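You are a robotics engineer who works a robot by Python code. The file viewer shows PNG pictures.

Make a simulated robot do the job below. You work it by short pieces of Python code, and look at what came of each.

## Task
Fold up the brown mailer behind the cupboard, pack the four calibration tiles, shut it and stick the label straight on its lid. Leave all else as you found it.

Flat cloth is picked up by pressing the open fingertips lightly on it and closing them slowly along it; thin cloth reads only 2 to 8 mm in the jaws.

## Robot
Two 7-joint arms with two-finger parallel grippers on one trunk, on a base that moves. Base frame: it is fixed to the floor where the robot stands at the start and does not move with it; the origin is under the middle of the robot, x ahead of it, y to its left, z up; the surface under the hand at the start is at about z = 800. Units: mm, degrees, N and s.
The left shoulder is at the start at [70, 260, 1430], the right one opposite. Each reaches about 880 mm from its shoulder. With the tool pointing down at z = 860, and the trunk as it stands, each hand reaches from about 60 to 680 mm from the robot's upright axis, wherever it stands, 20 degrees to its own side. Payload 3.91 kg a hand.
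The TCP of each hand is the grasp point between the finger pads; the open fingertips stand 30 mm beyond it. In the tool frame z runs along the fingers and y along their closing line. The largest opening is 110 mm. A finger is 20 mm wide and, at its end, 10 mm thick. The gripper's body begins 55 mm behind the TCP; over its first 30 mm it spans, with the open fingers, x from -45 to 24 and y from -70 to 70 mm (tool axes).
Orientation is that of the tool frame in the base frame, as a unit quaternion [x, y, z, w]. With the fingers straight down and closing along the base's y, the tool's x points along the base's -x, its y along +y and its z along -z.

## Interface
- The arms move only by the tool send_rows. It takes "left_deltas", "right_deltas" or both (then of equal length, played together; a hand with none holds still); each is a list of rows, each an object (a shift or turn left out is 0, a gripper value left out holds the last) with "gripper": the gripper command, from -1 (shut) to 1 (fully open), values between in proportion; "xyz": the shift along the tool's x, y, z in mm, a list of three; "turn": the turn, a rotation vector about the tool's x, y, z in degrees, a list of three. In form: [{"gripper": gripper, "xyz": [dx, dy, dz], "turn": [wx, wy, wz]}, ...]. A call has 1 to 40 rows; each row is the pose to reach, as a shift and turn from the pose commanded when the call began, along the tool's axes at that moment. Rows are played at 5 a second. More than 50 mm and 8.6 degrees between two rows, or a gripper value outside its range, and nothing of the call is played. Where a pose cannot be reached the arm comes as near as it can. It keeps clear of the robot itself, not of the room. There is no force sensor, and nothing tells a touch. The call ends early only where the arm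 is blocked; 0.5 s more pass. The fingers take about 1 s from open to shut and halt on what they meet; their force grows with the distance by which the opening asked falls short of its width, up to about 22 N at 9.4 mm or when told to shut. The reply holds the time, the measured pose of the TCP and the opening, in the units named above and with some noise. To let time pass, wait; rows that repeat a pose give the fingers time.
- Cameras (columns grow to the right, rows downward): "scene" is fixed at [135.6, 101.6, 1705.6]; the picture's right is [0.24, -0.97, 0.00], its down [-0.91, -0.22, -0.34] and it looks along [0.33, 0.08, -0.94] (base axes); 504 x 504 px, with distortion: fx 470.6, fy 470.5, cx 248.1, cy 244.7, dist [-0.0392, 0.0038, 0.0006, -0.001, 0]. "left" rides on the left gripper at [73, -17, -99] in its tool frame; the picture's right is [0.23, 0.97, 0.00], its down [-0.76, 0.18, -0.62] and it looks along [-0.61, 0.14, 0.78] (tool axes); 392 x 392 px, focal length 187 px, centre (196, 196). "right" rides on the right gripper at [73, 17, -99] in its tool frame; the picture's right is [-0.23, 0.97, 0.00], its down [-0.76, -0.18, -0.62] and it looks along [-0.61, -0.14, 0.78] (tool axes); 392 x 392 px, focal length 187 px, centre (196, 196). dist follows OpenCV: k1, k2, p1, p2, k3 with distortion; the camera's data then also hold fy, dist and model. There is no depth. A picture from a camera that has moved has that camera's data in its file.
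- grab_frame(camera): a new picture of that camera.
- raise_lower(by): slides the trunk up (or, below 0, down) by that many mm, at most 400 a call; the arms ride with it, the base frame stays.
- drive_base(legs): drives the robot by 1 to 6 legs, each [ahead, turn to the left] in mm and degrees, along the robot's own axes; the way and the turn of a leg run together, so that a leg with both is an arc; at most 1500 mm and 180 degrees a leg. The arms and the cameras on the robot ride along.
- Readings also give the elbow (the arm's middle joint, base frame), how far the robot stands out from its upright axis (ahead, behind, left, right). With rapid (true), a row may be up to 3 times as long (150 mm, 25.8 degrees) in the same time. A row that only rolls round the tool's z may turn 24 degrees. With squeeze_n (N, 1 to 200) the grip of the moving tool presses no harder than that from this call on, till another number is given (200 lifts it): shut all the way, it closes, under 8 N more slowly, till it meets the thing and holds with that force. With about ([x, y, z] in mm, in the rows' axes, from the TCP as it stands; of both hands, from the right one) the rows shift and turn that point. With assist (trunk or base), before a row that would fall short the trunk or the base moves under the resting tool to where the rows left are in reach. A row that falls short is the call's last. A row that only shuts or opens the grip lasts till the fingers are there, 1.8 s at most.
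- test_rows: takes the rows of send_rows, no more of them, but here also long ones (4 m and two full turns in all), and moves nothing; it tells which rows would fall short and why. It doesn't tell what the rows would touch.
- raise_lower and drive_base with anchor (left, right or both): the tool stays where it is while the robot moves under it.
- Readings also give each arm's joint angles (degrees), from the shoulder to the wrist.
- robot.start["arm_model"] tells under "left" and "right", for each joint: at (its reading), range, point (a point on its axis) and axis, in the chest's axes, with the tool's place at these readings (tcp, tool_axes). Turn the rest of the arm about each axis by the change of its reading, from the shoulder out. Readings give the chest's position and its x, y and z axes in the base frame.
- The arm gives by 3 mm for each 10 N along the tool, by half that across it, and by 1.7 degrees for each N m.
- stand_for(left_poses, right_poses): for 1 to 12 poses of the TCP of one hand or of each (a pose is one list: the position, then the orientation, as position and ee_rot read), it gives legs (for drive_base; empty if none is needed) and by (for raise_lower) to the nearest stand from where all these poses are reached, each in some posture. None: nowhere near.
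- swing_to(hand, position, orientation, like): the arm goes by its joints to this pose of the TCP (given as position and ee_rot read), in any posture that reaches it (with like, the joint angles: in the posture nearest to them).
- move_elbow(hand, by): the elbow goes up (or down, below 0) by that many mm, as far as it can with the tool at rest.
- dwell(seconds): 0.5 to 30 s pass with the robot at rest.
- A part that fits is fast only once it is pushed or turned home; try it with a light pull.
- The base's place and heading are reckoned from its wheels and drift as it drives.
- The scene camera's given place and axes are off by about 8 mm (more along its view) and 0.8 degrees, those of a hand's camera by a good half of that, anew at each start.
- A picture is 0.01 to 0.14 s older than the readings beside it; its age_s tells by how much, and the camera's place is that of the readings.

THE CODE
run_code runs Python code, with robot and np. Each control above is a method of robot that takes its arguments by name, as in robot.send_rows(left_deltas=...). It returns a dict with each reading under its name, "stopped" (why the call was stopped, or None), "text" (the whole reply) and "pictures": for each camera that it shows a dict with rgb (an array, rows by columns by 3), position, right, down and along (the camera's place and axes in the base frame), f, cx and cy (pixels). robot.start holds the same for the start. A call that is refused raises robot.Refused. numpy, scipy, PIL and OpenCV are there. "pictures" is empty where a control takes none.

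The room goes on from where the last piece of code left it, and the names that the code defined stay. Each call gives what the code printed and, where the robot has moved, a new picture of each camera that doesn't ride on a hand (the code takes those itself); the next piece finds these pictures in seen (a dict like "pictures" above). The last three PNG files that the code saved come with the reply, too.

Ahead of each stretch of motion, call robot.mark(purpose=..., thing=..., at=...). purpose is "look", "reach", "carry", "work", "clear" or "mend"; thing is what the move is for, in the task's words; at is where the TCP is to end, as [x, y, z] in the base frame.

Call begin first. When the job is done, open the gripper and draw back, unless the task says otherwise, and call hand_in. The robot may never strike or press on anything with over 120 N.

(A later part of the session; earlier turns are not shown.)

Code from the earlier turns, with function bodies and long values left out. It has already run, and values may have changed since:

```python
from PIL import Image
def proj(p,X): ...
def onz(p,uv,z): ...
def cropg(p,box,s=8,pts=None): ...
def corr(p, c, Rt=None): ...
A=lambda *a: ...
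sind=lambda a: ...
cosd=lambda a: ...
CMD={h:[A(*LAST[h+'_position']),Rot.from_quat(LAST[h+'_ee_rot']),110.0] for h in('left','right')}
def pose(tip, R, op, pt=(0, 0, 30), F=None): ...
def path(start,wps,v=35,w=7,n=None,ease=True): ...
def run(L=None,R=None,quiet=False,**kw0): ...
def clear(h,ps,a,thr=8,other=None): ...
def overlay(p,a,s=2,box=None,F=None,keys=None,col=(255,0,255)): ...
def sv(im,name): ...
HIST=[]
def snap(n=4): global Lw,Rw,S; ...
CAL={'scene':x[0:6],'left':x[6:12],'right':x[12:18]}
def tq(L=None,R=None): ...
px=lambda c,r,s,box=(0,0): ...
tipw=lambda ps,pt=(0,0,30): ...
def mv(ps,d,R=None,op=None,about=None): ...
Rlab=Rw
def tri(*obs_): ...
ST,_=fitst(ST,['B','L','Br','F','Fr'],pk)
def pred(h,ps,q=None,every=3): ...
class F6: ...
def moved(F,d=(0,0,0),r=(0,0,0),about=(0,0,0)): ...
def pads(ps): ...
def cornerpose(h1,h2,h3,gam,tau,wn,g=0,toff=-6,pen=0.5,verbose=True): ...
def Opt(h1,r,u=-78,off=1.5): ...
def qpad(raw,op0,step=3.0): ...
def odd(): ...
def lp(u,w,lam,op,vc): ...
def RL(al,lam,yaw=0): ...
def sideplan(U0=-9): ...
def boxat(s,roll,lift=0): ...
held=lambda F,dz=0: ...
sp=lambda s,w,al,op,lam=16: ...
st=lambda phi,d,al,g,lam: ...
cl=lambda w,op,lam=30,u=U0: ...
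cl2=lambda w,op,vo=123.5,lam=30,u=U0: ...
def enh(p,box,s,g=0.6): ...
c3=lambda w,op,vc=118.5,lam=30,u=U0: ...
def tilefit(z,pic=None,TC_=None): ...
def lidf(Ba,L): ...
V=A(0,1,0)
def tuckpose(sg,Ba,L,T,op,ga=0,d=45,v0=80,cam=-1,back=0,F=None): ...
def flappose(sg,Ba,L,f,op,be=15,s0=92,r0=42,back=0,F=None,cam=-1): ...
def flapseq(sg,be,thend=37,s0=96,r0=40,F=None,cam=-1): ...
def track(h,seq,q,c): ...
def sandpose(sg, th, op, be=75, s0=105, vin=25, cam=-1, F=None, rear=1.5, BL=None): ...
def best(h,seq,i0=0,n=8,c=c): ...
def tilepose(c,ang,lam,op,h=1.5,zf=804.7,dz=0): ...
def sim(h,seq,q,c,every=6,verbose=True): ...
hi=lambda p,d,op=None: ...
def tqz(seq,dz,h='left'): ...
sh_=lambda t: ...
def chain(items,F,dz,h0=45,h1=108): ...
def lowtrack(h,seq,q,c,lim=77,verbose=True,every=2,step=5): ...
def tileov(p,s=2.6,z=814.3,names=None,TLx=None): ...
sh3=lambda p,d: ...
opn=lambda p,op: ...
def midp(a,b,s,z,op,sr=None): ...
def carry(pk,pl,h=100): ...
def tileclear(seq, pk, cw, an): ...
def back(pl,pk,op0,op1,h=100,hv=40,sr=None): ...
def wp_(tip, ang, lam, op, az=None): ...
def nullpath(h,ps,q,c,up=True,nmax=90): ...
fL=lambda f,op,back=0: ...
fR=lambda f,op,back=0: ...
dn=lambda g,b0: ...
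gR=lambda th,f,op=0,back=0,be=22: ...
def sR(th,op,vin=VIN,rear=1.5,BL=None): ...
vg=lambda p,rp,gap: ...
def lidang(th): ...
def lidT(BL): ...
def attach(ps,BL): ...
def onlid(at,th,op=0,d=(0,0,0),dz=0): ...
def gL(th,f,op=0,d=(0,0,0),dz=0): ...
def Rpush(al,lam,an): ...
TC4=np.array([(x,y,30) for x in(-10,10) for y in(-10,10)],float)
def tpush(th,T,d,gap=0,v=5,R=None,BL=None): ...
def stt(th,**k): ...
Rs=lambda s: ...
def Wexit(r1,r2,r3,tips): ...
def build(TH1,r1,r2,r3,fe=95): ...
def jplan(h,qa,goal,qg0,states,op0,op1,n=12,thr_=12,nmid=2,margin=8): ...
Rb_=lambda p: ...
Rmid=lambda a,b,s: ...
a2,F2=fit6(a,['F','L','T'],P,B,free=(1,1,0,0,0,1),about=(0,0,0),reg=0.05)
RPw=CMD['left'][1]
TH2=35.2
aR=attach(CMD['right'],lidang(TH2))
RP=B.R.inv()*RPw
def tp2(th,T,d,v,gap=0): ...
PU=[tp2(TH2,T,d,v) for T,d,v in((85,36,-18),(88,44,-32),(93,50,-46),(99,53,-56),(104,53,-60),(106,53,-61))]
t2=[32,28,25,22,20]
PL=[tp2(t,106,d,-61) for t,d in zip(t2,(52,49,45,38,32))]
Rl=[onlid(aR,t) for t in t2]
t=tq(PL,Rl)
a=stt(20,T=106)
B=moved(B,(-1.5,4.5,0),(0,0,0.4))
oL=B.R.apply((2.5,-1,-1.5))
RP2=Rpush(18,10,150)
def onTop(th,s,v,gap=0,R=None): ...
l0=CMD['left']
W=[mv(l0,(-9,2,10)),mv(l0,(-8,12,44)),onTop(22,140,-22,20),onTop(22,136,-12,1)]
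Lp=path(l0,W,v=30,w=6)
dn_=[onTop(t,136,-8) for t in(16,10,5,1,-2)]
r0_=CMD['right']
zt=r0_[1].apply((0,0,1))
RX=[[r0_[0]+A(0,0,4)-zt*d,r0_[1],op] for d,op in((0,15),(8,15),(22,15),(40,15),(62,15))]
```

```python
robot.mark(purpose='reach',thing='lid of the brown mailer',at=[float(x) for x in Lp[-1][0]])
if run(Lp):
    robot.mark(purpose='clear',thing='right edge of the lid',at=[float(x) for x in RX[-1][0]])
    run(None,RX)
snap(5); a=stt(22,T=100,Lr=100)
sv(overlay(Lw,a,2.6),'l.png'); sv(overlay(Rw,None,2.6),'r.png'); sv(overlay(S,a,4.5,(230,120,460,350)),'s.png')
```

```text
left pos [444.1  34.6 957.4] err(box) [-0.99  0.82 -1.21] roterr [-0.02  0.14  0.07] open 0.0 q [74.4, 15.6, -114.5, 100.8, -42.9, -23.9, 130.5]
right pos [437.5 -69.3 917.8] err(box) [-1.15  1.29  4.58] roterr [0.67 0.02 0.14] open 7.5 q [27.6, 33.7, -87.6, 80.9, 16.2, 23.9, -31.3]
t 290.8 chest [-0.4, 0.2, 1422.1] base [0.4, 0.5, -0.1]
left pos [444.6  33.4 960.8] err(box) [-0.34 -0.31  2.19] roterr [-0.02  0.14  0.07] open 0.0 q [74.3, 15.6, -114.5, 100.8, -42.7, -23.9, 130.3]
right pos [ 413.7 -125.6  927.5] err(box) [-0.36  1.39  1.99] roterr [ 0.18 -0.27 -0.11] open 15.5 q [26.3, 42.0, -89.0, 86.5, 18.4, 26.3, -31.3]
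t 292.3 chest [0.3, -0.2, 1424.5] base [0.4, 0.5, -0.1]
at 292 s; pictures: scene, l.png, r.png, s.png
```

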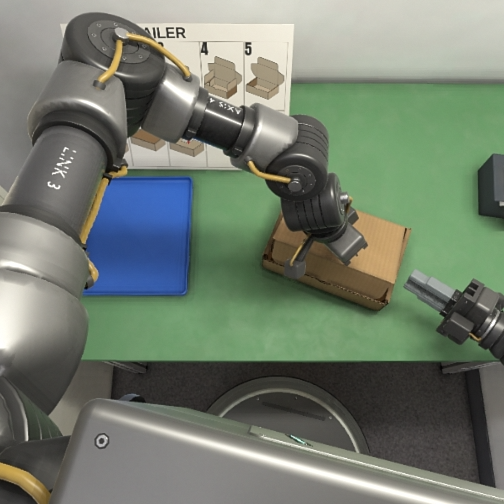

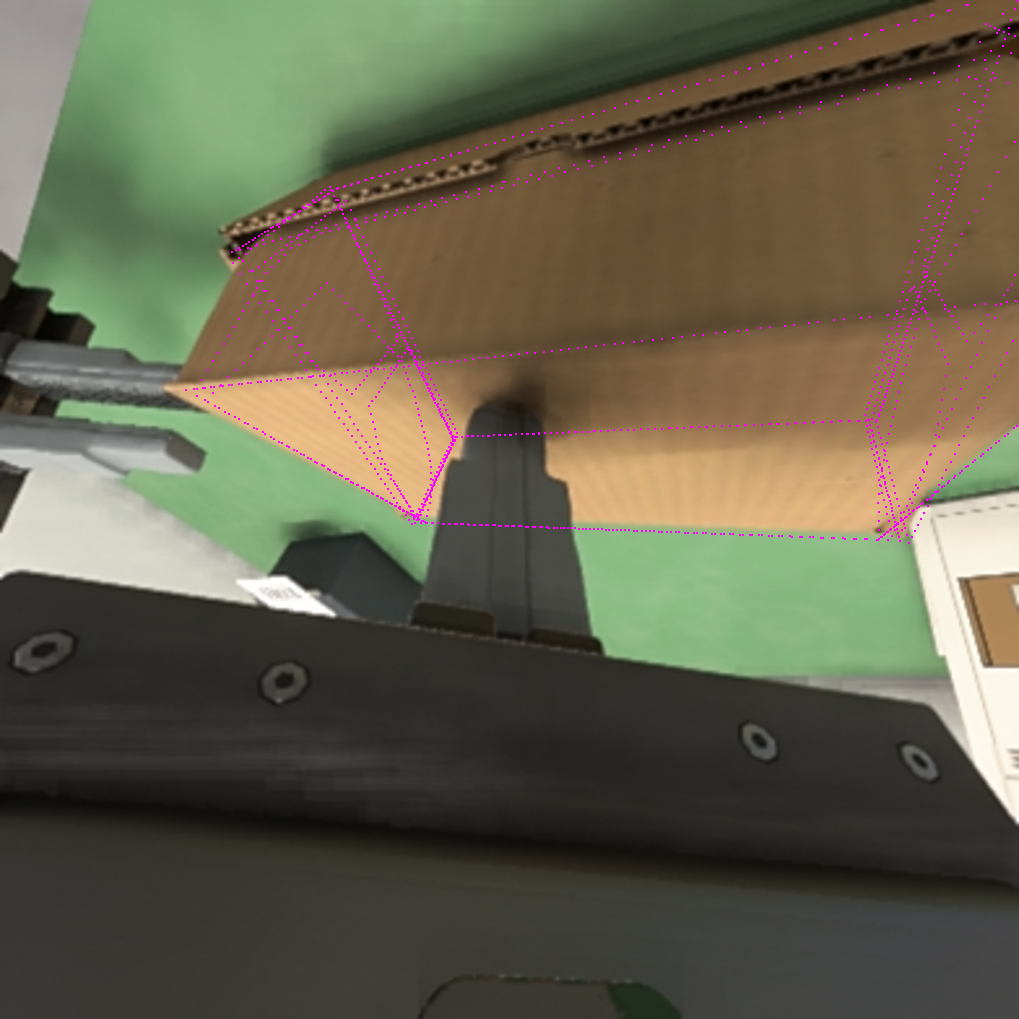

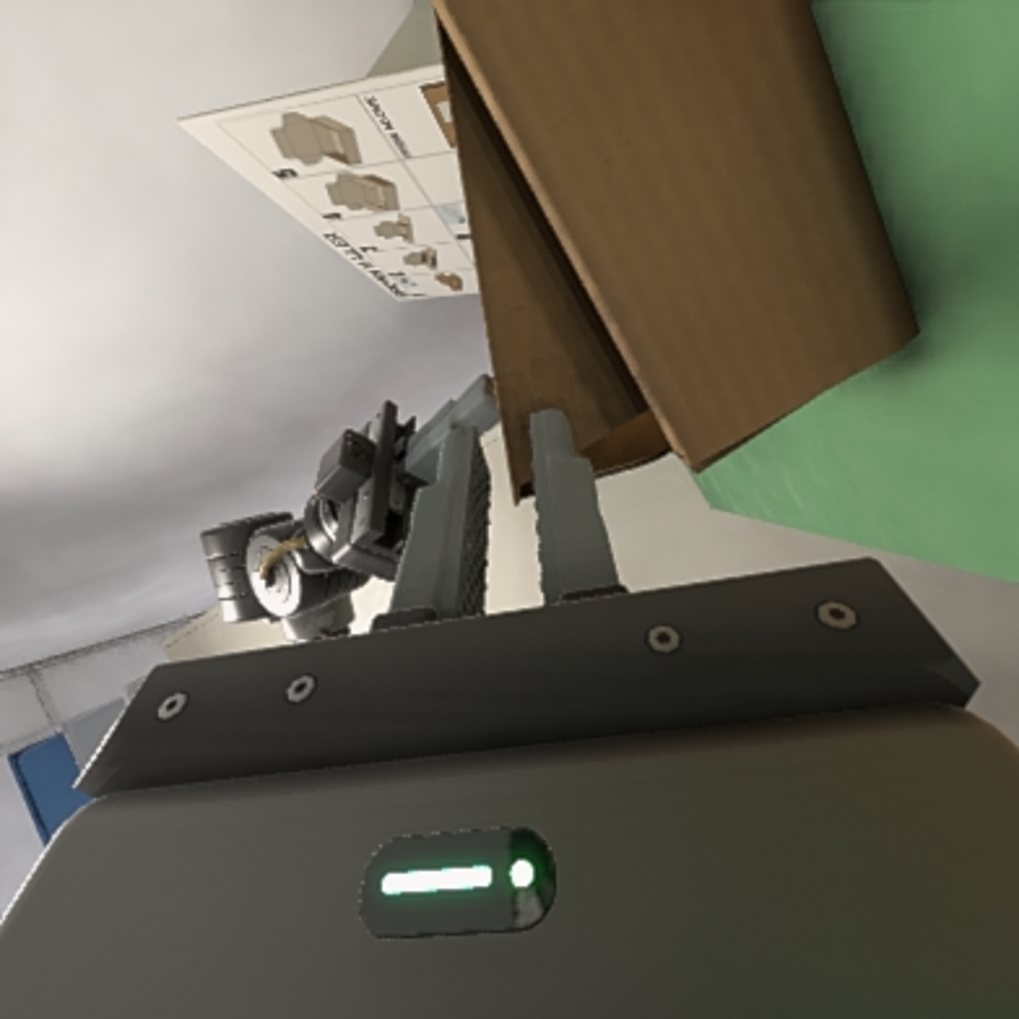

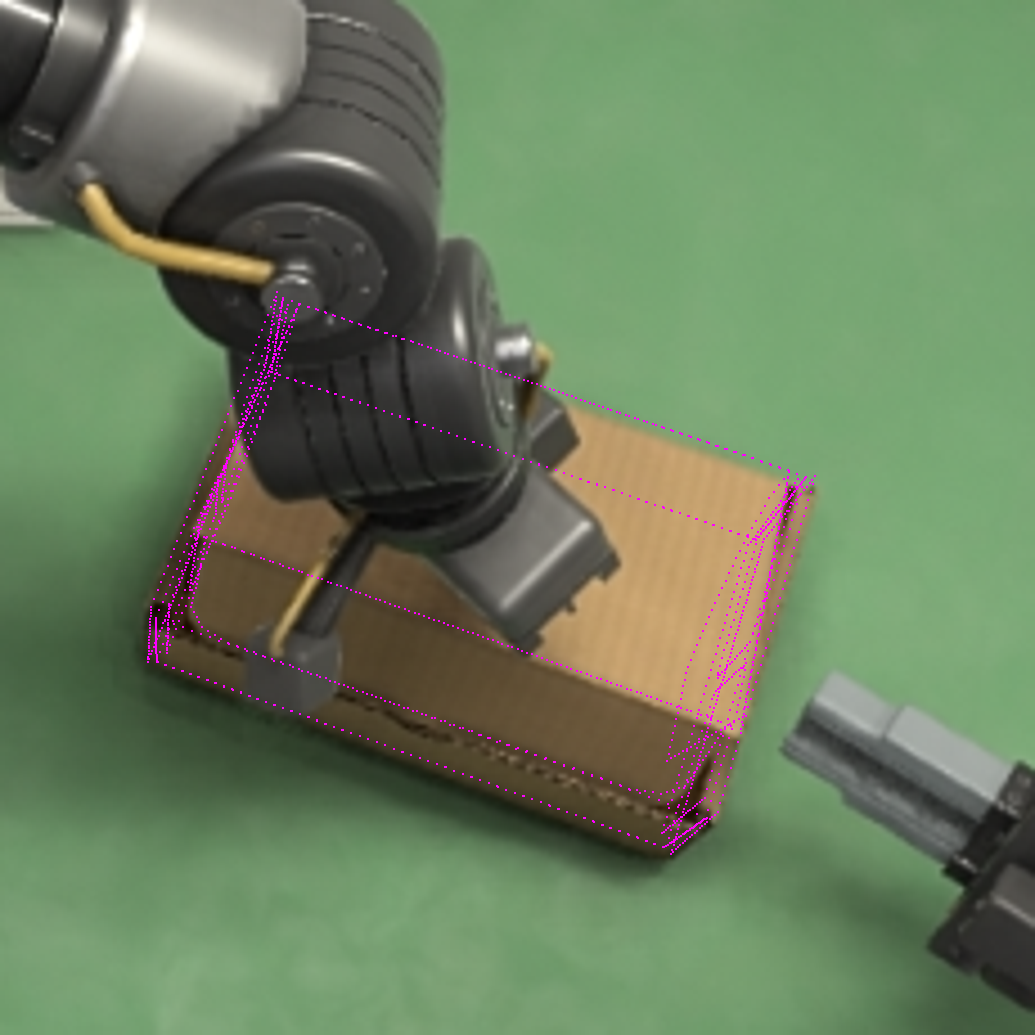

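```python
snap(10)
sv(enh(Rw,(150,0,290,210),5,0.5),'r0.png')
for k,f in enumerate((105,125)):
    a=stt(22,T=100,Lr=f); im=overlay(Rw,a,5,(150,0,290,210),keys=['Lr','L','Or'])
    sv((np.clip((im/255.)**0.5,0,1)*255).astype(np.uint8),f'r{k+1}.png')
```

```text
at 292 s; pictures: r0.png, r1.png, r2.png
```

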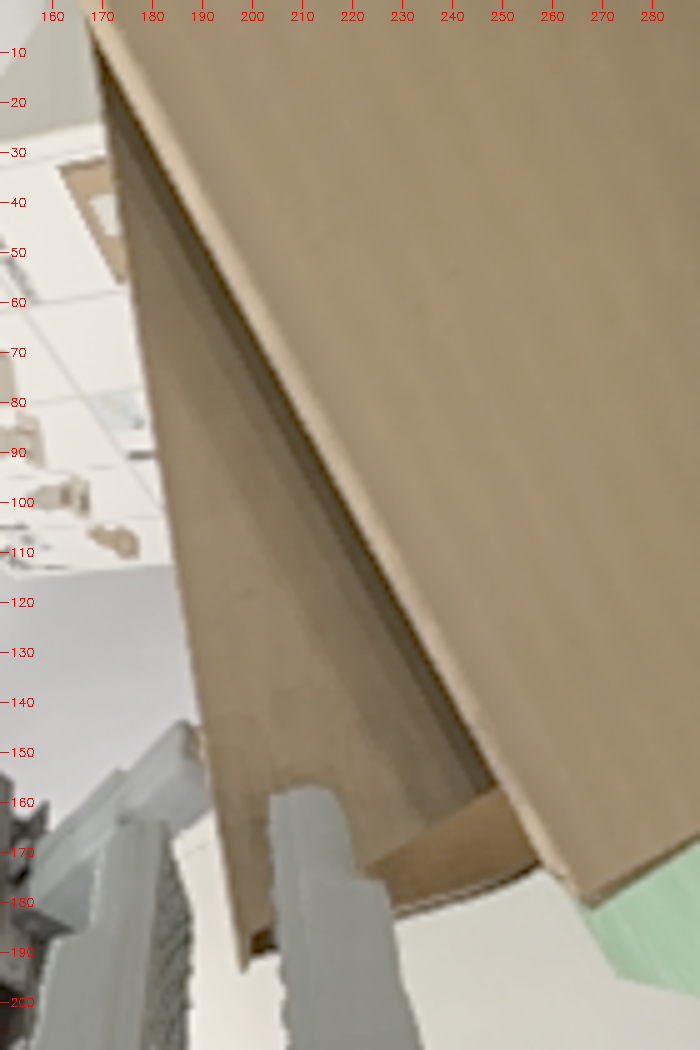

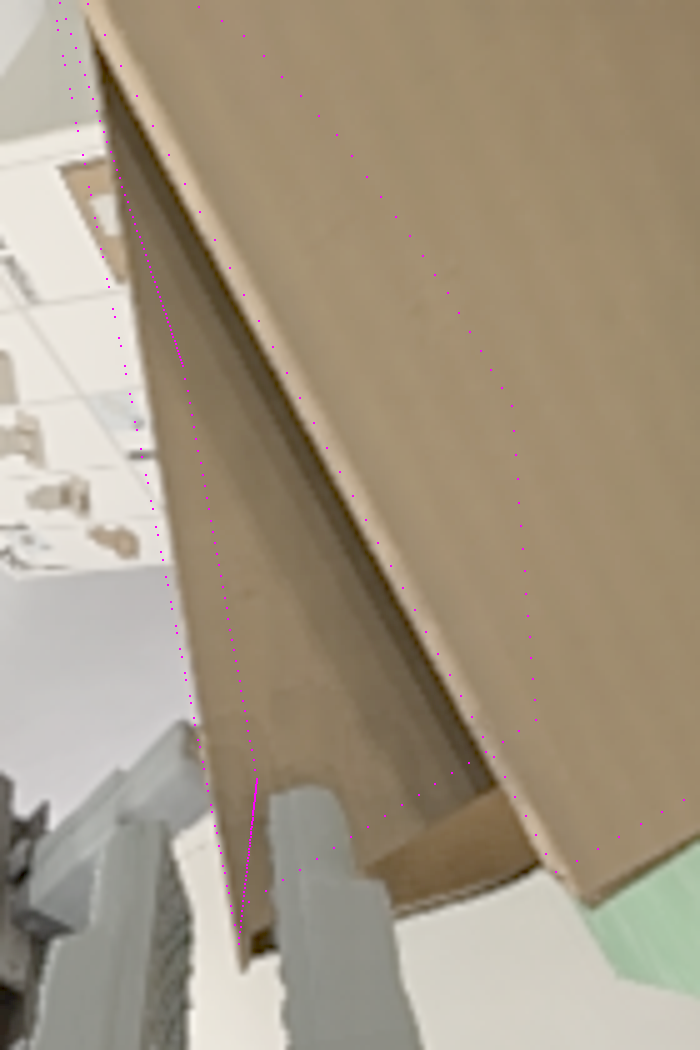

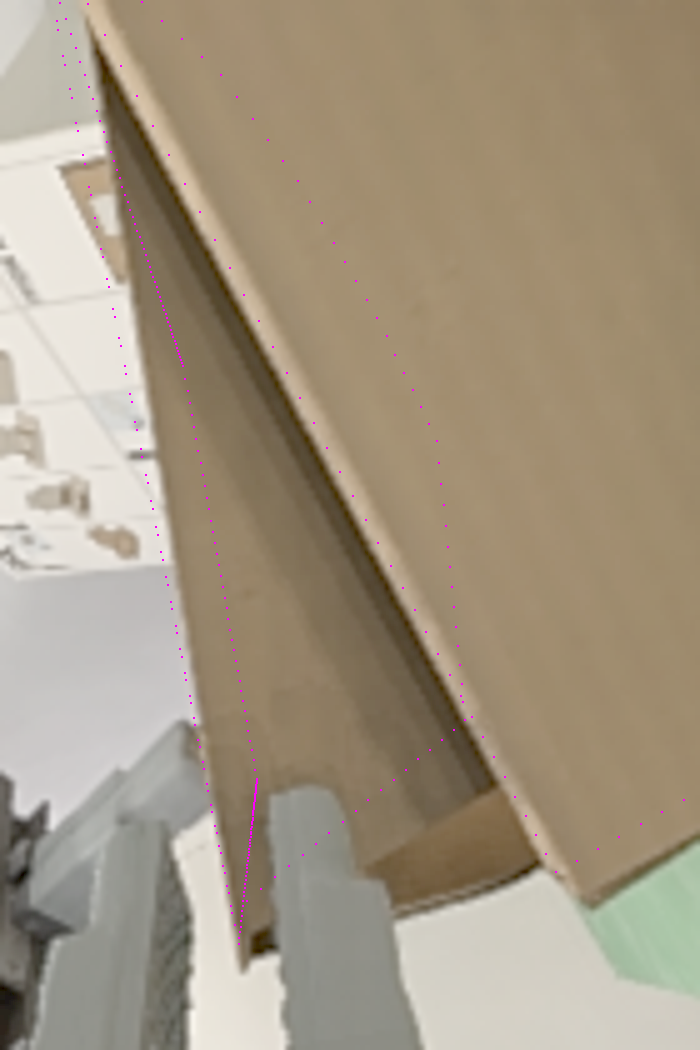

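```python
print(type(Rlab),Rlab['position'])
sv(np.array(Image.fromarray(Rlab['rgb']).resize((1019,1019),Image.BICUBIC)),'r0.png')
Lc_=A(645,-335,872); cand=[]
for i,(raw,l) in enumerate(HIST):
    for cam in('right','left'):
        p=raw[cam]; d=Lc_-p['position']
        if d@p['along']>30:
            q=proj(p,Lc_[None])[0]
            if 20<q[0]<372 and 15<q[1]<215: cand.append((int(np.linalg.norm(d)),i,cam,q.round()))
print(sorted(cand,key=lambda t:t[0])[:30])
```

```text
<class 'dict'> [ 443.37 -314.12 1055.5 ]
[(566, 84, 'left', array([131., 209.])), (575, 56, 'left', array([ 92., 117.])), (603, 83, 'left', array([137., 186.])), (677, 54, 'left', array([21., 96.])), (677, 55, 'left', array([21., 96.]))]
at 292 s; pictures: r0.png
```

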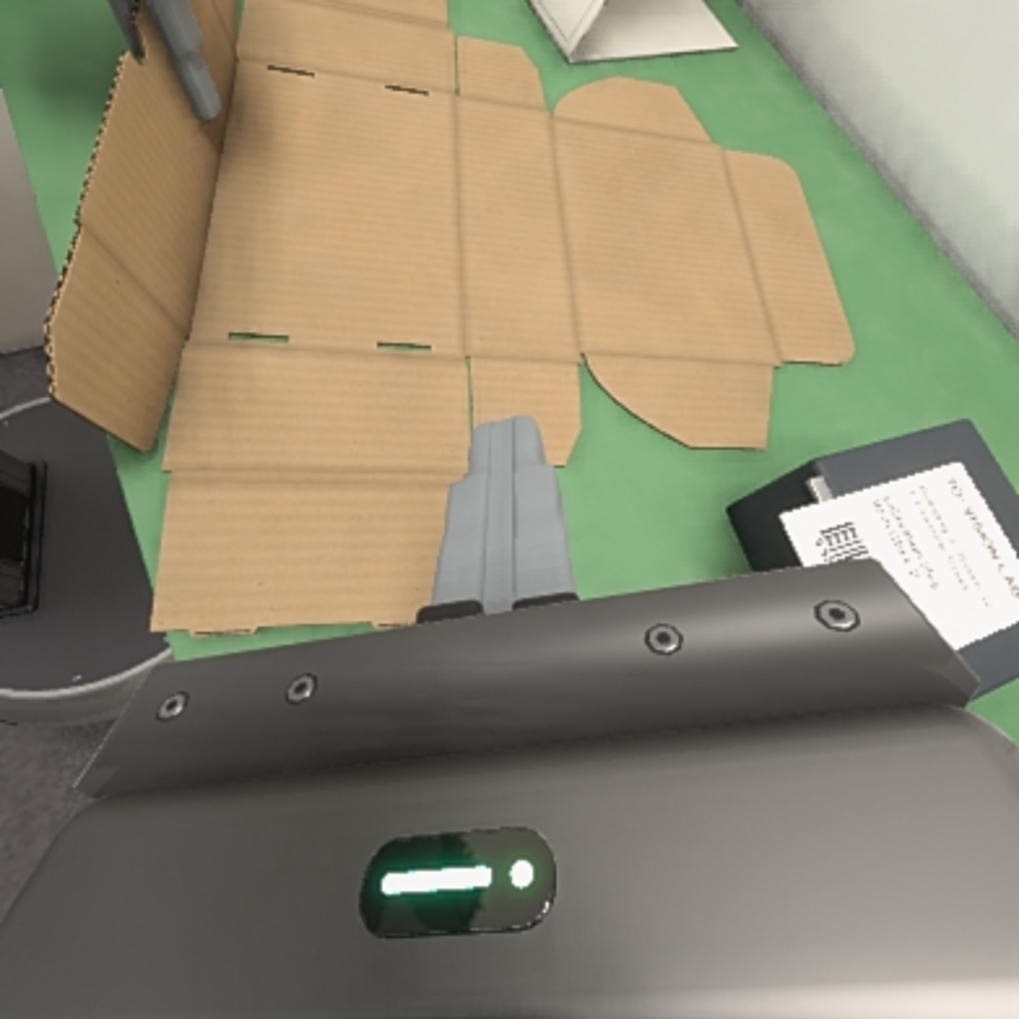

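```python
print(len(HIST))
Ra=corr(HIST[75][0]['right'],CAL['right']); La=corr(HIST[84][0]['left'],CAL['left']); Lb=corr(HIST[83][0]['left'],CAL['left'])
print(Ra['position'],La['position'])
sv(cropg(Rlab,(270,150,392,275),8),'r0.png'); sv(cropg(Ra,(255,160,375,250),8),'r1.png')
sv(np.hstack([cropg(La,(110,190,180,250),8),cropg(Lb,(112,160,182,220),8)]),'l0.png')
```

```text
89
[ 579.58 -133.31 1180.19] [ 320.59   92.77 1023.47]
at 292 s; pictures: r0.png, r1.png, l0.png
```

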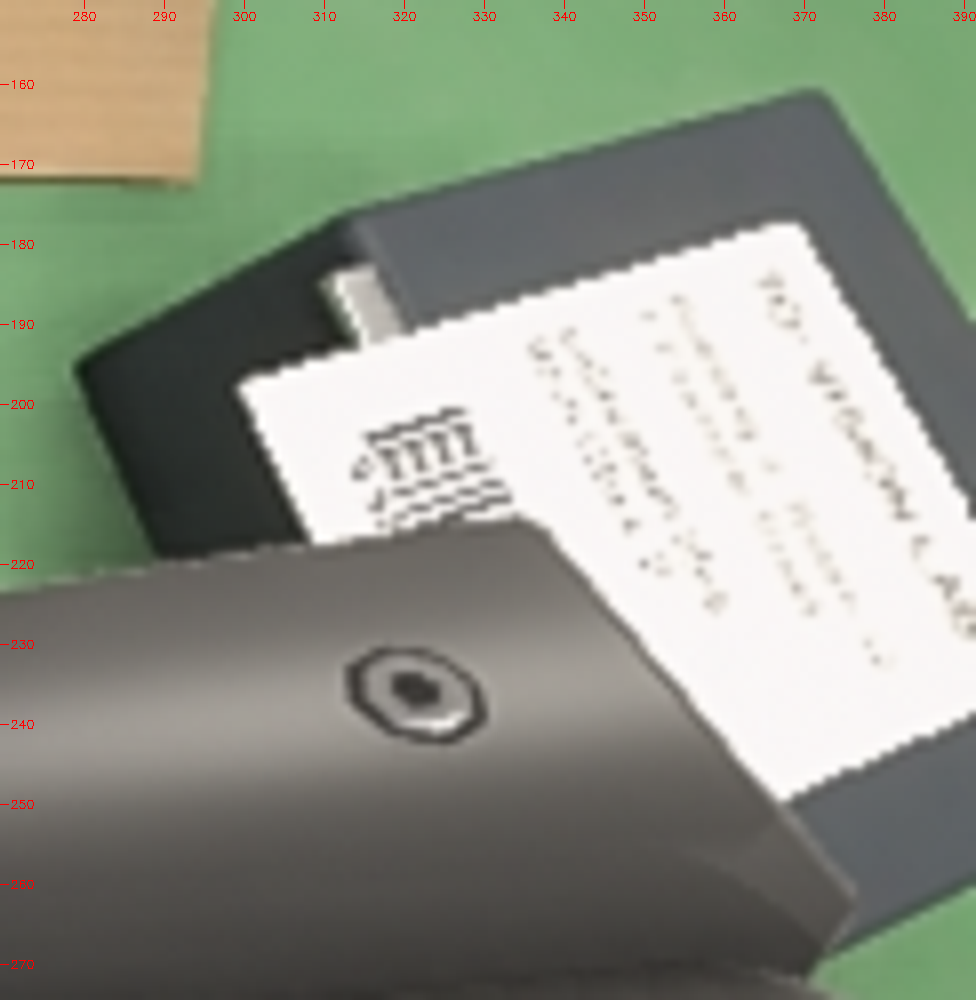

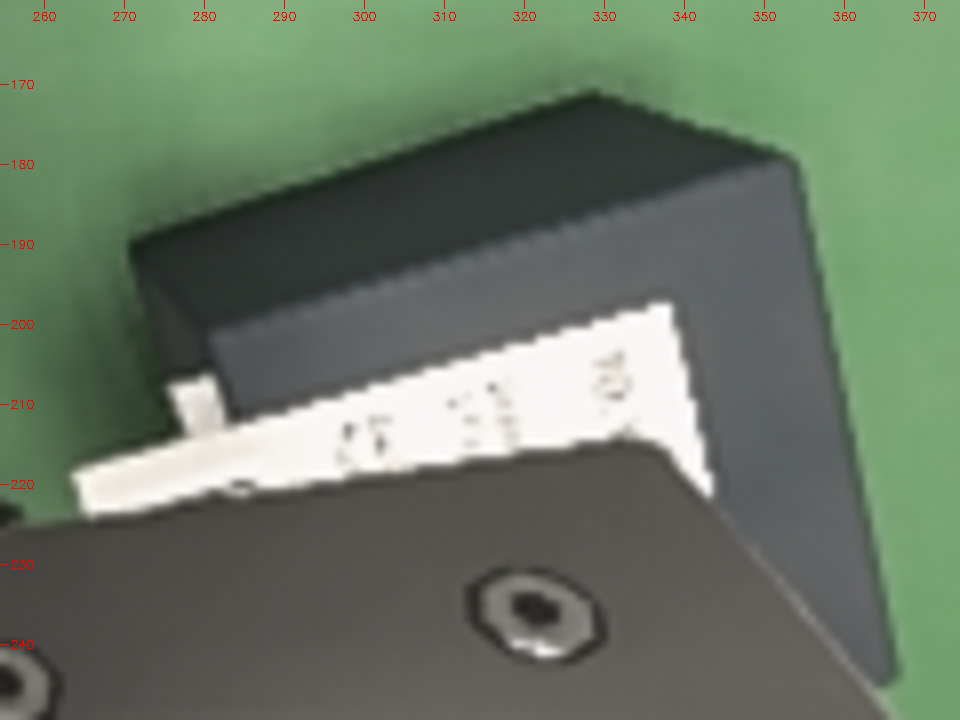

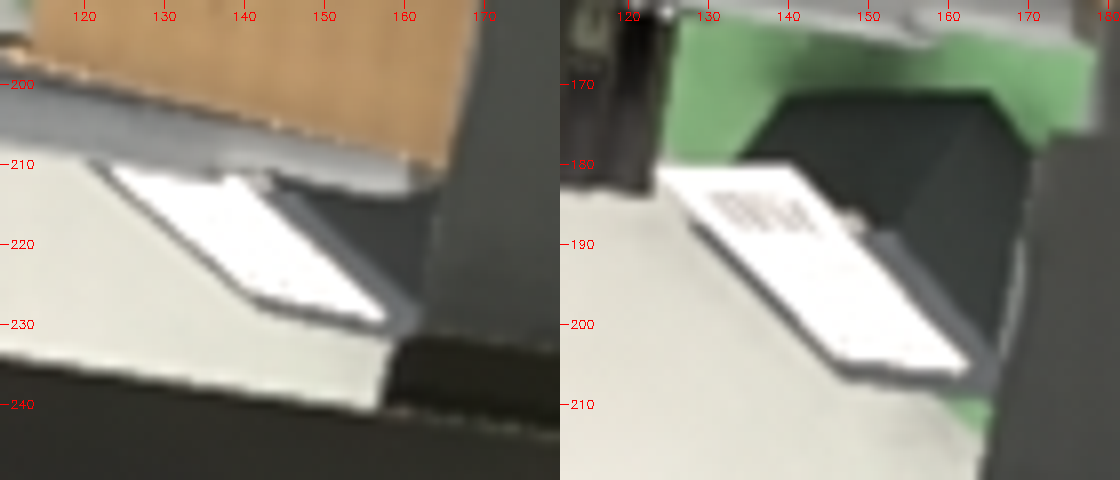

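```python
import inspect
snap(3)
sv(S['rgb'] if False else np.array(Image.fromarray(S['rgb']).resize((1008,1008),Image.BICUBIC)),'s.png')
sv(np.array(Image.fromarray(Lw['rgb']).resize((980,980),Image.BICUBIC)),'l.png')
sv(np.array(Image.fromarray(Rw['rgb']).resize((980,980),Image.BICUBIC)),'r.png')
print(len(HIST))
```

```text
90
at 292 s; pictures: s.png, l.png, r.png
```

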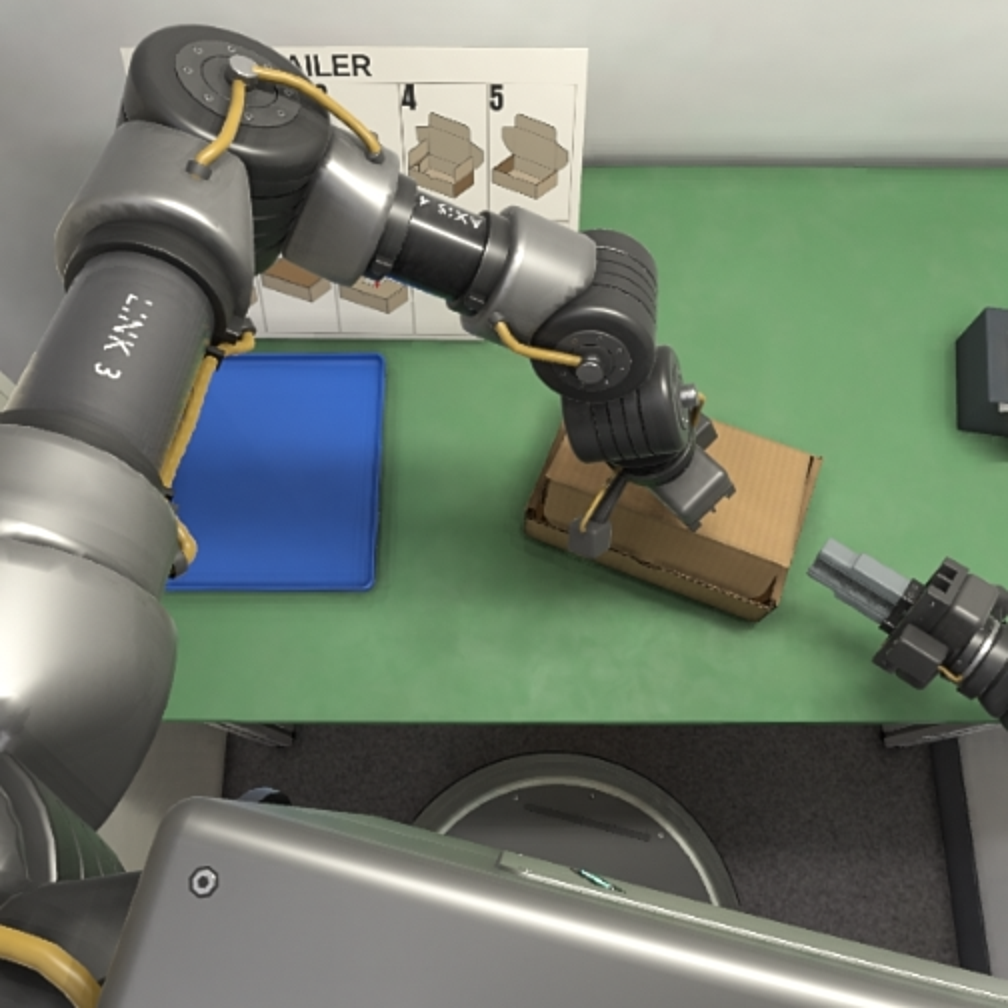

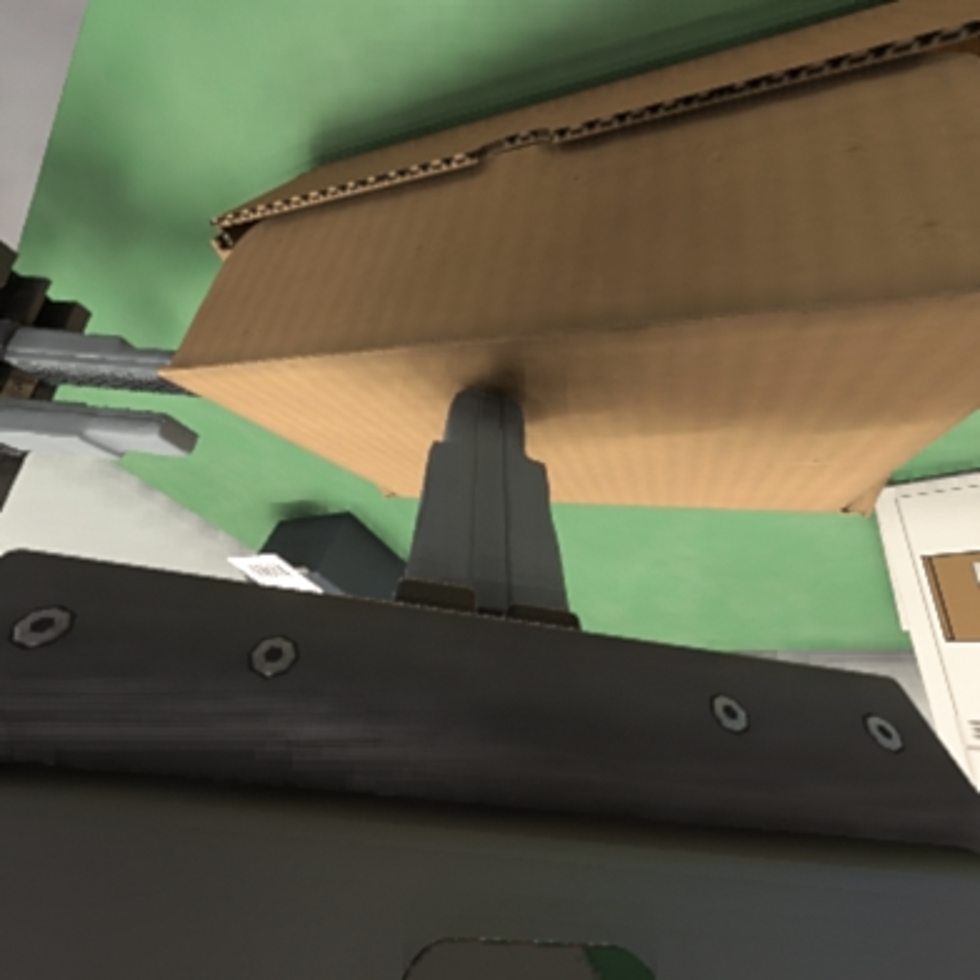

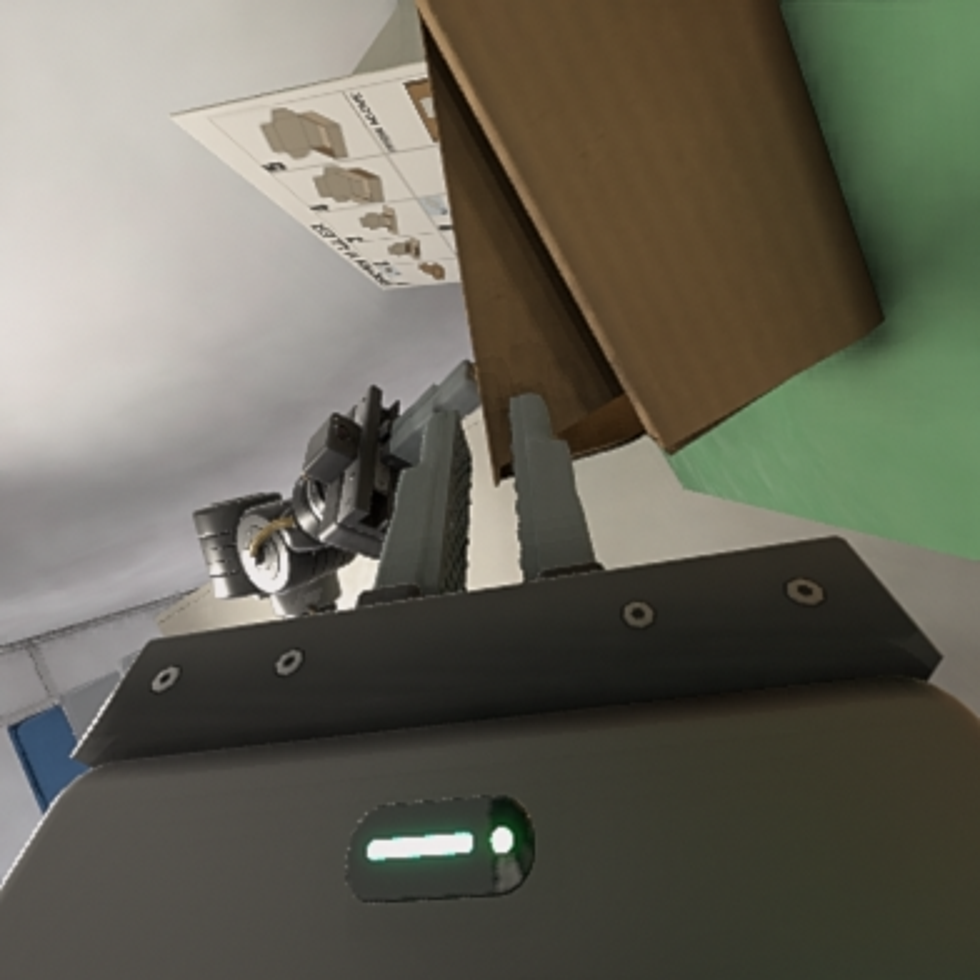

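```python
for nm in ('Rlab','Ra','Lb'):
    p=globals()[nm]; print(nm,np.round(p['position']),np.round(p['along'],2))
fl=tri((Rlab,px(238,384,8,(270,150))),(Ra,px(72,471,8,(255,160))),(Lb,px(790-560,167,8,(112,160)))); print('front-left',fl)
fa=tri((Rlab,px(797,222,8,(270,150))),(Ra,px(672,302,8,(255,160))),(Lb,px(970-560,372,8,(112,160)))); print('far-left',fa)
for nm,uv in (('front-right',px(655-560,170,8,(112,160))),('far-right',px(838-560,360,8,(112,160))),('front-left',px(790-560,167,8,(112,160))),('far-left',px(970-560,372,8,(112,160)))):
    print(nm,np.round(onz(Lb,uv,873),1))
for nm,uv in (('fl',(238,384)),('farl',(797,222)),('front edge',(310,540)),('far edge',(975,515)),('right1',(782,802)),('right2',(975,715))):
    print(nm,np.round(onz(Rlab,px(*uv,8,(270,150)),873),1))
# which HIST pictures see the label?
Pl=A(660,-320,873)
for i,(raw,rd) in enumerate(HIST):
    for cam in ('scene','left','right'):
        p=corr(raw[cam],CAL[cam]); d=Pl-p['position']
        if d@p['along']>50:
            uv=proj(p,Pl[None])[0]; n=p['rgb'].shape[0]
            if 0<uv[0]<n and 0<uv[1]<(n if cam=='scene' else 235): print(i,cam,np.round(uv),round(np.linalg.norm(d)),np.round(p['position']))
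```

```text
Rlab [ 443. -314. 1056.] [ 0.24  0.28 -0.93]
Ra [ 580. -133. 1180.] [-0.22 -0.25 -0.94]
Lb [ 321.  111. 1097.] [ 0.71 -0.51 -0.48]
front-left (array([ 607.98, -279.51,  877.7 ]), np.float64(1.6740526988169553))
far-left (array([ 722.18, -268.69,  878.83]), np.float64(1.4045466256489505))
front-right [ 625.6 -372.   873. ]
far-right [ 747.6 -364.1  873. ]
front-left [ 614. -290.  873.]
far-left [ 735.1 -281.2  873. ]
fl [ 612.3 -279.   873. ]
farl [ 730.3 -268.2  873. ]
front edge [ 614.2 -303.   873. ]
far edge [ 735.5 -320.1  873. ]
right1 [ 673.9 -352.1  873. ]
right2 [ 715.7 -347.9  873. ]
0 left [  2. 222.] 517 [303.  54. 880.]
16 right [346. 224.] 283 [ 443. -314. 1056.]
54 left [ 22. 102.] 665 [379. 283. 898.]
55 left [ 22. 102.] 665 [379. 283. 898.]
56 left [ 93. 123.] 563 [368. 151. 973.]
57 left [  5. 180.] 471 [349.  24. 957.]
67 right [299. 233.] 369 [ 579. -133. 1181.]
68 right [298. 233.] 369 [ 580. -133. 1181.]
69 right [298. 233.] 369 [ 580. -133. 1181.]
70 right [298. 233.] 369 [ 580. -133. 1181.]
71 right [298. 233.] 369 [ 580. -133. 1181.]
72 right [299. 233.] 369 [ 579. -134. 1181.]
73 right [298. 233.] 369 [ 579. -133. 1181.]
74 right [299. 233.] 368 [ 579. -133. 1180.]
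75 right [299. 233.] 368 [ 580. -133. 1180.]
83 left [142. 190.] 592 [ 321.  111. 1097.]
84 left [135. 213.] 555 [ 321.   93. 1023.]
85 left [143. 226.] 516 [315.  44. 995.]
86 left [140. 233.] 516 [310.  44. 977.]
87 left [114. 231.] 525 [ 369.   89. 1027.]
88 left [114. 231.] 525 [ 369.   89. 1027.]
89 left [114. 231.] 525 [ 369.   89. 1027.]
at 292 s; pictures: none, as the robot has not moved
```

```python
def crop(p,box,s): 
    im=Image.fromarray(p['rgb']).crop(box); return np.array(im.resize((int(im.width*s),int(im.height*s)),Image.BICUBIC))
sv(crop(Rlab,(270,150,392,272),8),'a.png')
sv(np.hstack([crop(Ra,(255,160,325,260),8),crop(Lb,(112,160,182,260),8)]),'b.png')
P0=corr(HIST[0][0]['left'],CAL['left']); P54=corr(HIST[54][0]['left'],CAL['left']); P56=corr(HIST[56][0]['left'],CAL['left'])
sv(np.hstack([crop(P54,(0,60,70,160),8),crop(P56,(60,80,130,180),8)]),'c.png')
```

```text
at 292 s; pictures: a.png, b.png, c.png
```

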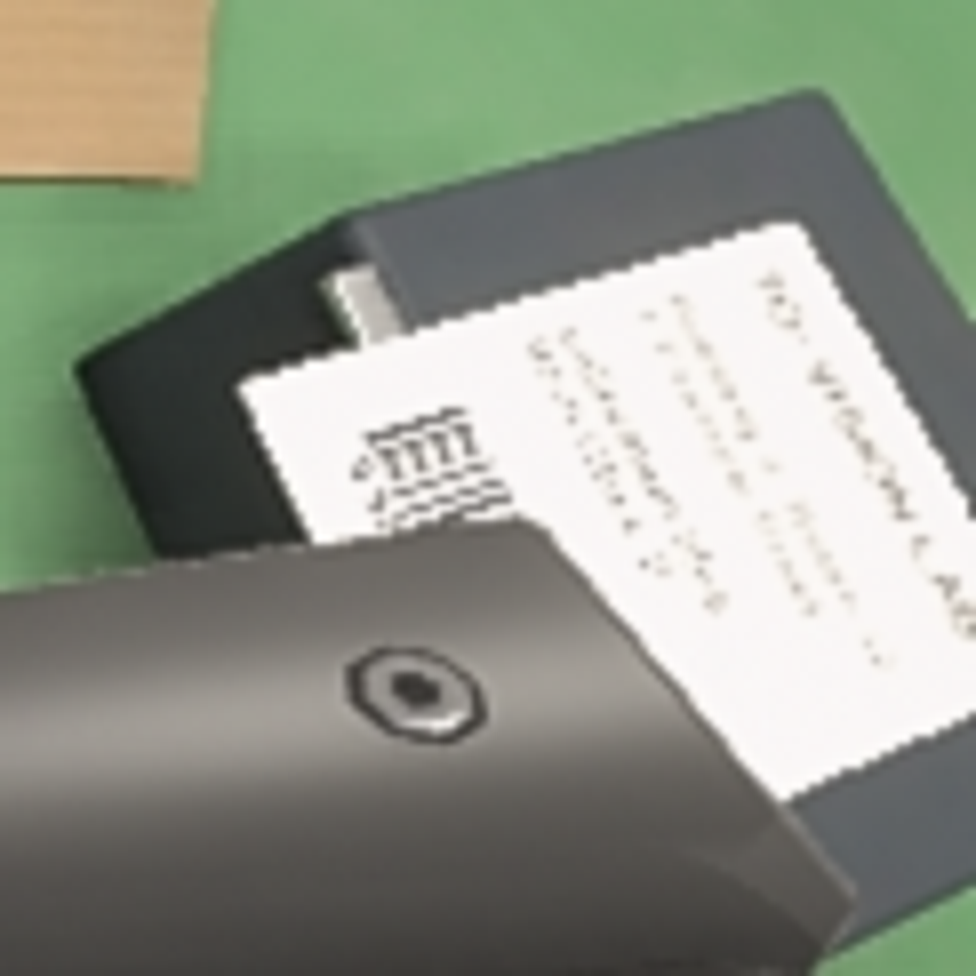

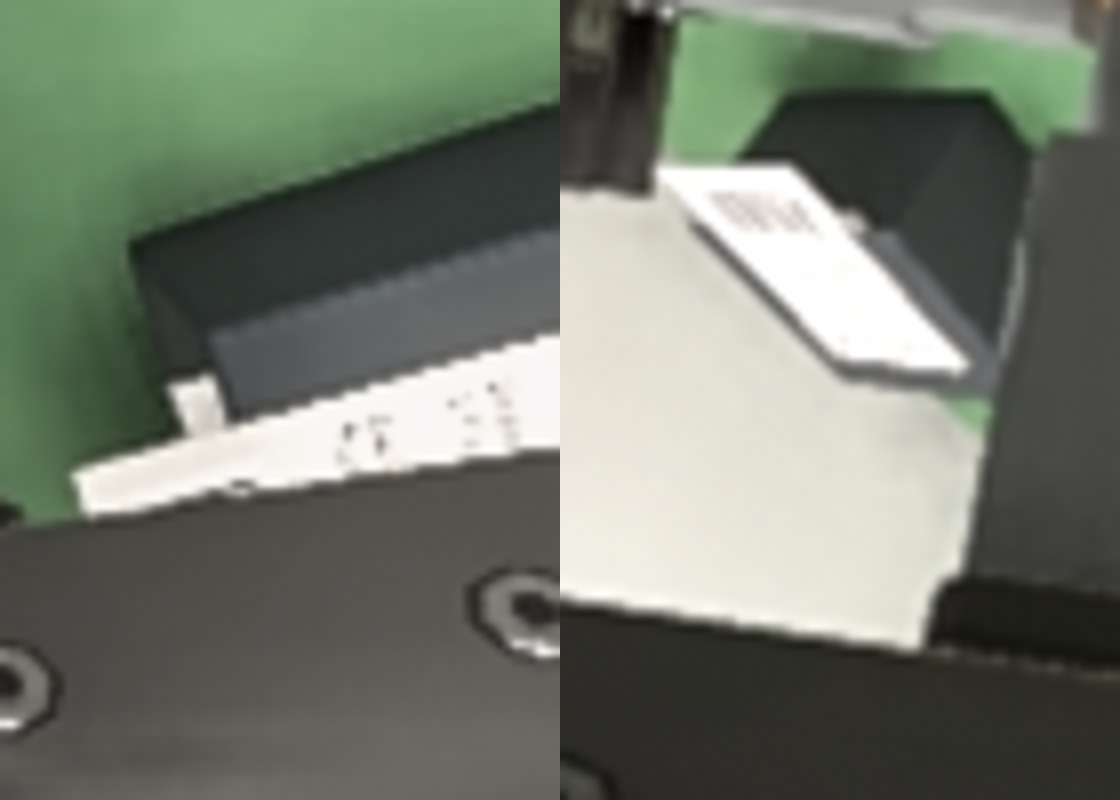

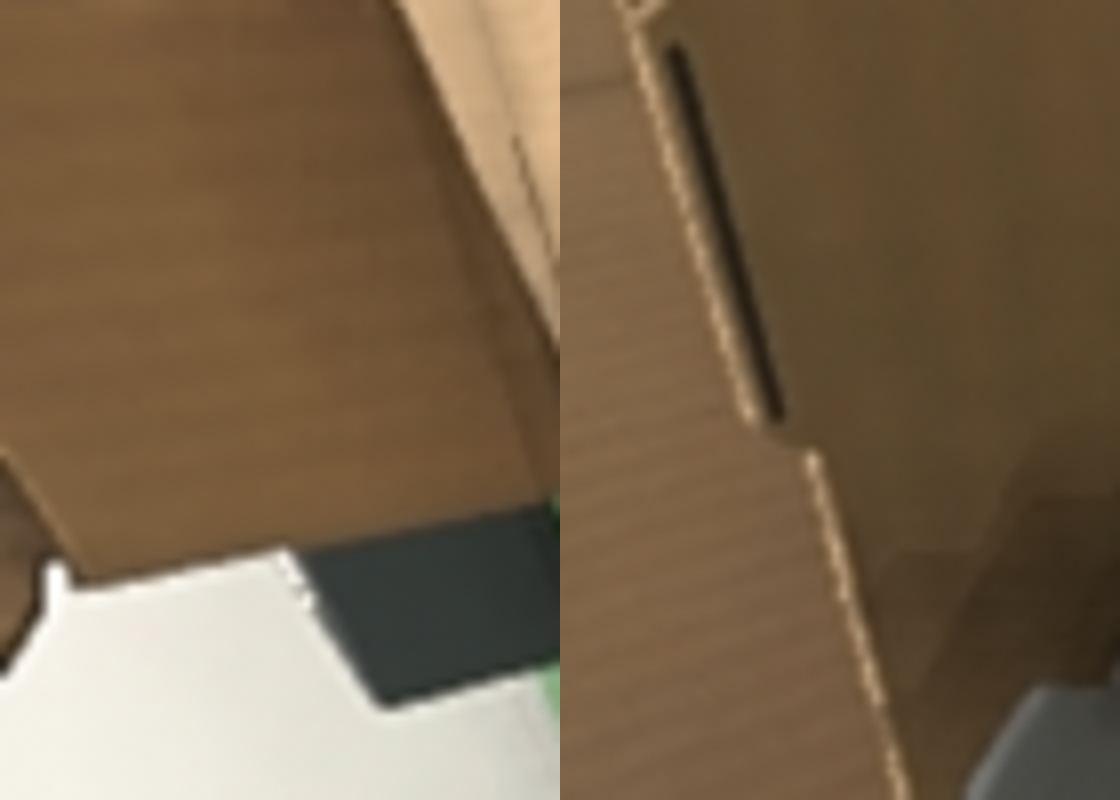

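```python
Ps=A(645,230,870)
lst=[]
for i,(raw,rd) in enumerate(HIST):
    for cam in ('left','right'):
        p=corr(raw[cam],CAL[cam]); d=Ps-p['position']
        if d@p['along']>50:
            uv=proj(p,Ps[None])[0]; n=p['rgb'].shape[0]
            if 0<uv[0]<n and 0<uv[1]<240:
                c0,r0=np.round(uv).astype(int); patch=p['rgb'][max(0,r0-8):r0+8,max(0,c0-8):c0+8].reshape(-1,3).mean(0)
                lst.append((round(d@p['along']),i,cam,np.round(uv),np.round(patch)))
for l in sorted(lst,key=lambda t:t[0])[:40]: print(l)
S0=corr(HIST[0][0]['scene'],CAL['scene'])
sv(crop(S0,(55,15,305,180),5),'a.png')
```

```text
(199, 75, 'left', array([284.,  50.]), array([151., 128.,  98.]))
(287, 74, 'left', array([257., 197.]), array([127., 109.,  83.]))
(306, 77, 'left', array([232., 198.]), array([151., 121.,  86.]))
(306, 78, 'left', array([221., 195.]), array([85., 85., 78.]))
(306, 79, 'left', array([232., 198.]), array([157., 126.,  89.]))
(306, 80, 'left', array([232., 198.]), array([155., 125.,  89.]))
(307, 76, 'left', array([231., 198.]), array([153., 122.,  85.]))
(307, 81, 'left', array([230., 199.]), array([146., 116.,  80.]))
(323, 82, 'left', array([241., 165.]), array([165., 130.,  88.]))
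(326, 20, 'right', array([248.,   7.]), array([138., 119.,  94.]))
(356, 33, 'right', array([70., 52.]), array([99., 78., 55.]))
(361, 15, 'right', array([391., 205.]), array([164., 137., 102.]))
(366, 12, 'right', array([390., 206.]), array([158., 130.,  96.]))
(366, 13, 'right', array([390., 206.]), array([149., 123.,  90.]))
(376, 10, 'right', array([387., 215.]), array([183., 162., 134.]))
(377, 86, 'right', array([179.,  61.]), array([67., 45., 21.]))
(380, 83, 'right', array([169.,  66.]), array([95., 73., 49.]))
(381, 85, 'right', array([172.,  67.]), array([77., 53., 28.]))
(384, 84, 'right', array([171.,  68.]), array([77., 53., 28.]))
(387, 82, 'right', array([161.,  76.]), array([116.,  95.,  72.]))
(390, 41, 'right', array([ 35., 232.]), array([91., 70., 48.]))
(404, 81, 'right', array([160., 104.]), array([157., 134., 106.]))
(418, 78, 'right', array([164., 105.]), array([150., 126.,  96.]))
(423, 80, 'right', array([160., 107.]), array([120.,  96.,  66.]))
(423, 87, 'right', array([178.,  57.]), array([108.,  94.,  75.]))
(423, 88, 'right', array([178.,  57.]), array([110.,  95.,  76.]))
(423, 89, 'right', array([178.,  57.]), array([103.,  89.,  71.]))
(440, 32, 'right', array([77., 70.]), array([150., 122.,  89.]))
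(467, 31, 'right', array([23., 86.]), array([171., 151., 125.]))
(491, 79, 'right', array([168., 110.]), array([153., 134., 108.]))
(498, 77, 'right', array([166., 110.]), array([156., 135., 109.]))
at 292 s; pictures: a.png
```

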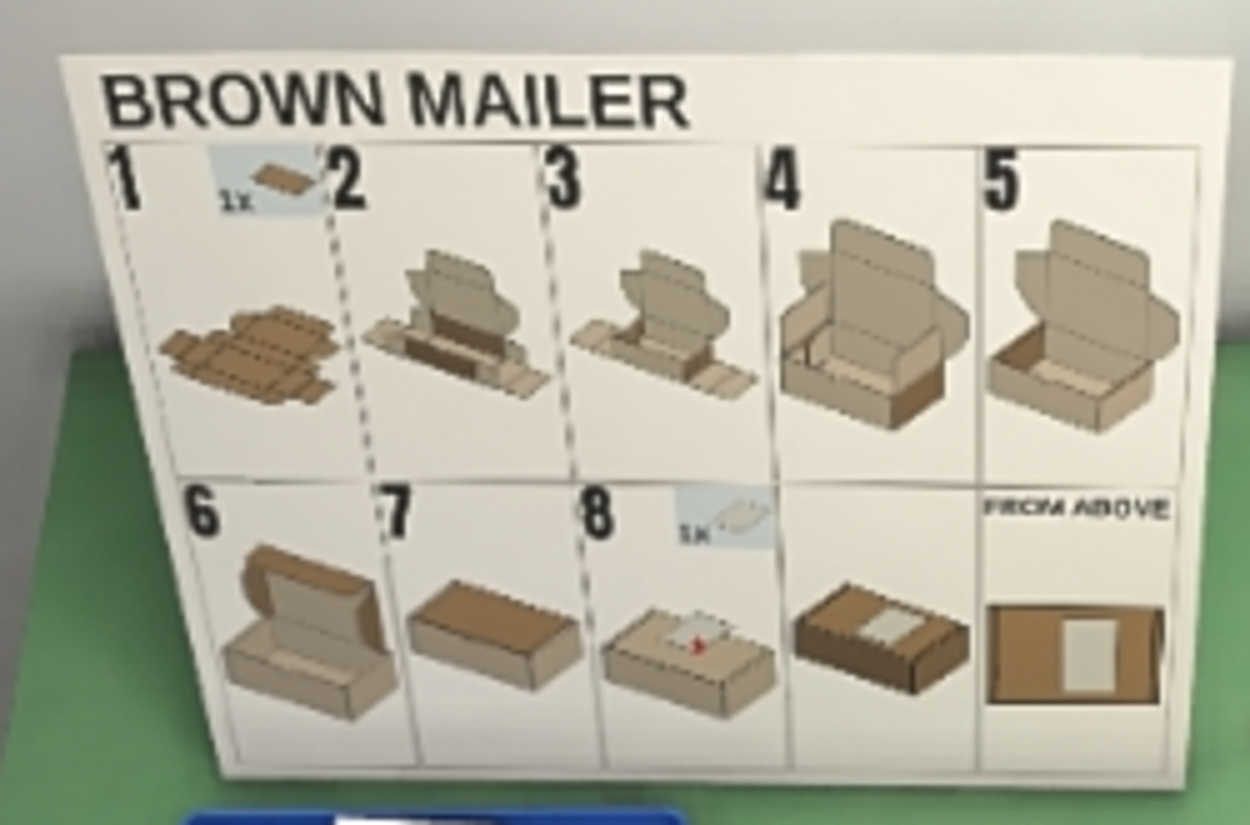

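```python
sv(crop(S0,(245,125,295,165),22),'a.png')
ims=[]
for i in (74,76,82):
    p=corr(HIST[i][0]['left'],CAL['left']); ims.append(crop(p,(150,100,330,260),3))
sv(np.vstack(ims),'b.png')
p=corr(HIST[75][0]['left'],CAL['left']); sv(crop(p,(0,0,392,260),3),'c.png')
```

```text
at 292 s; pictures: a.png, b.png, c.png
```

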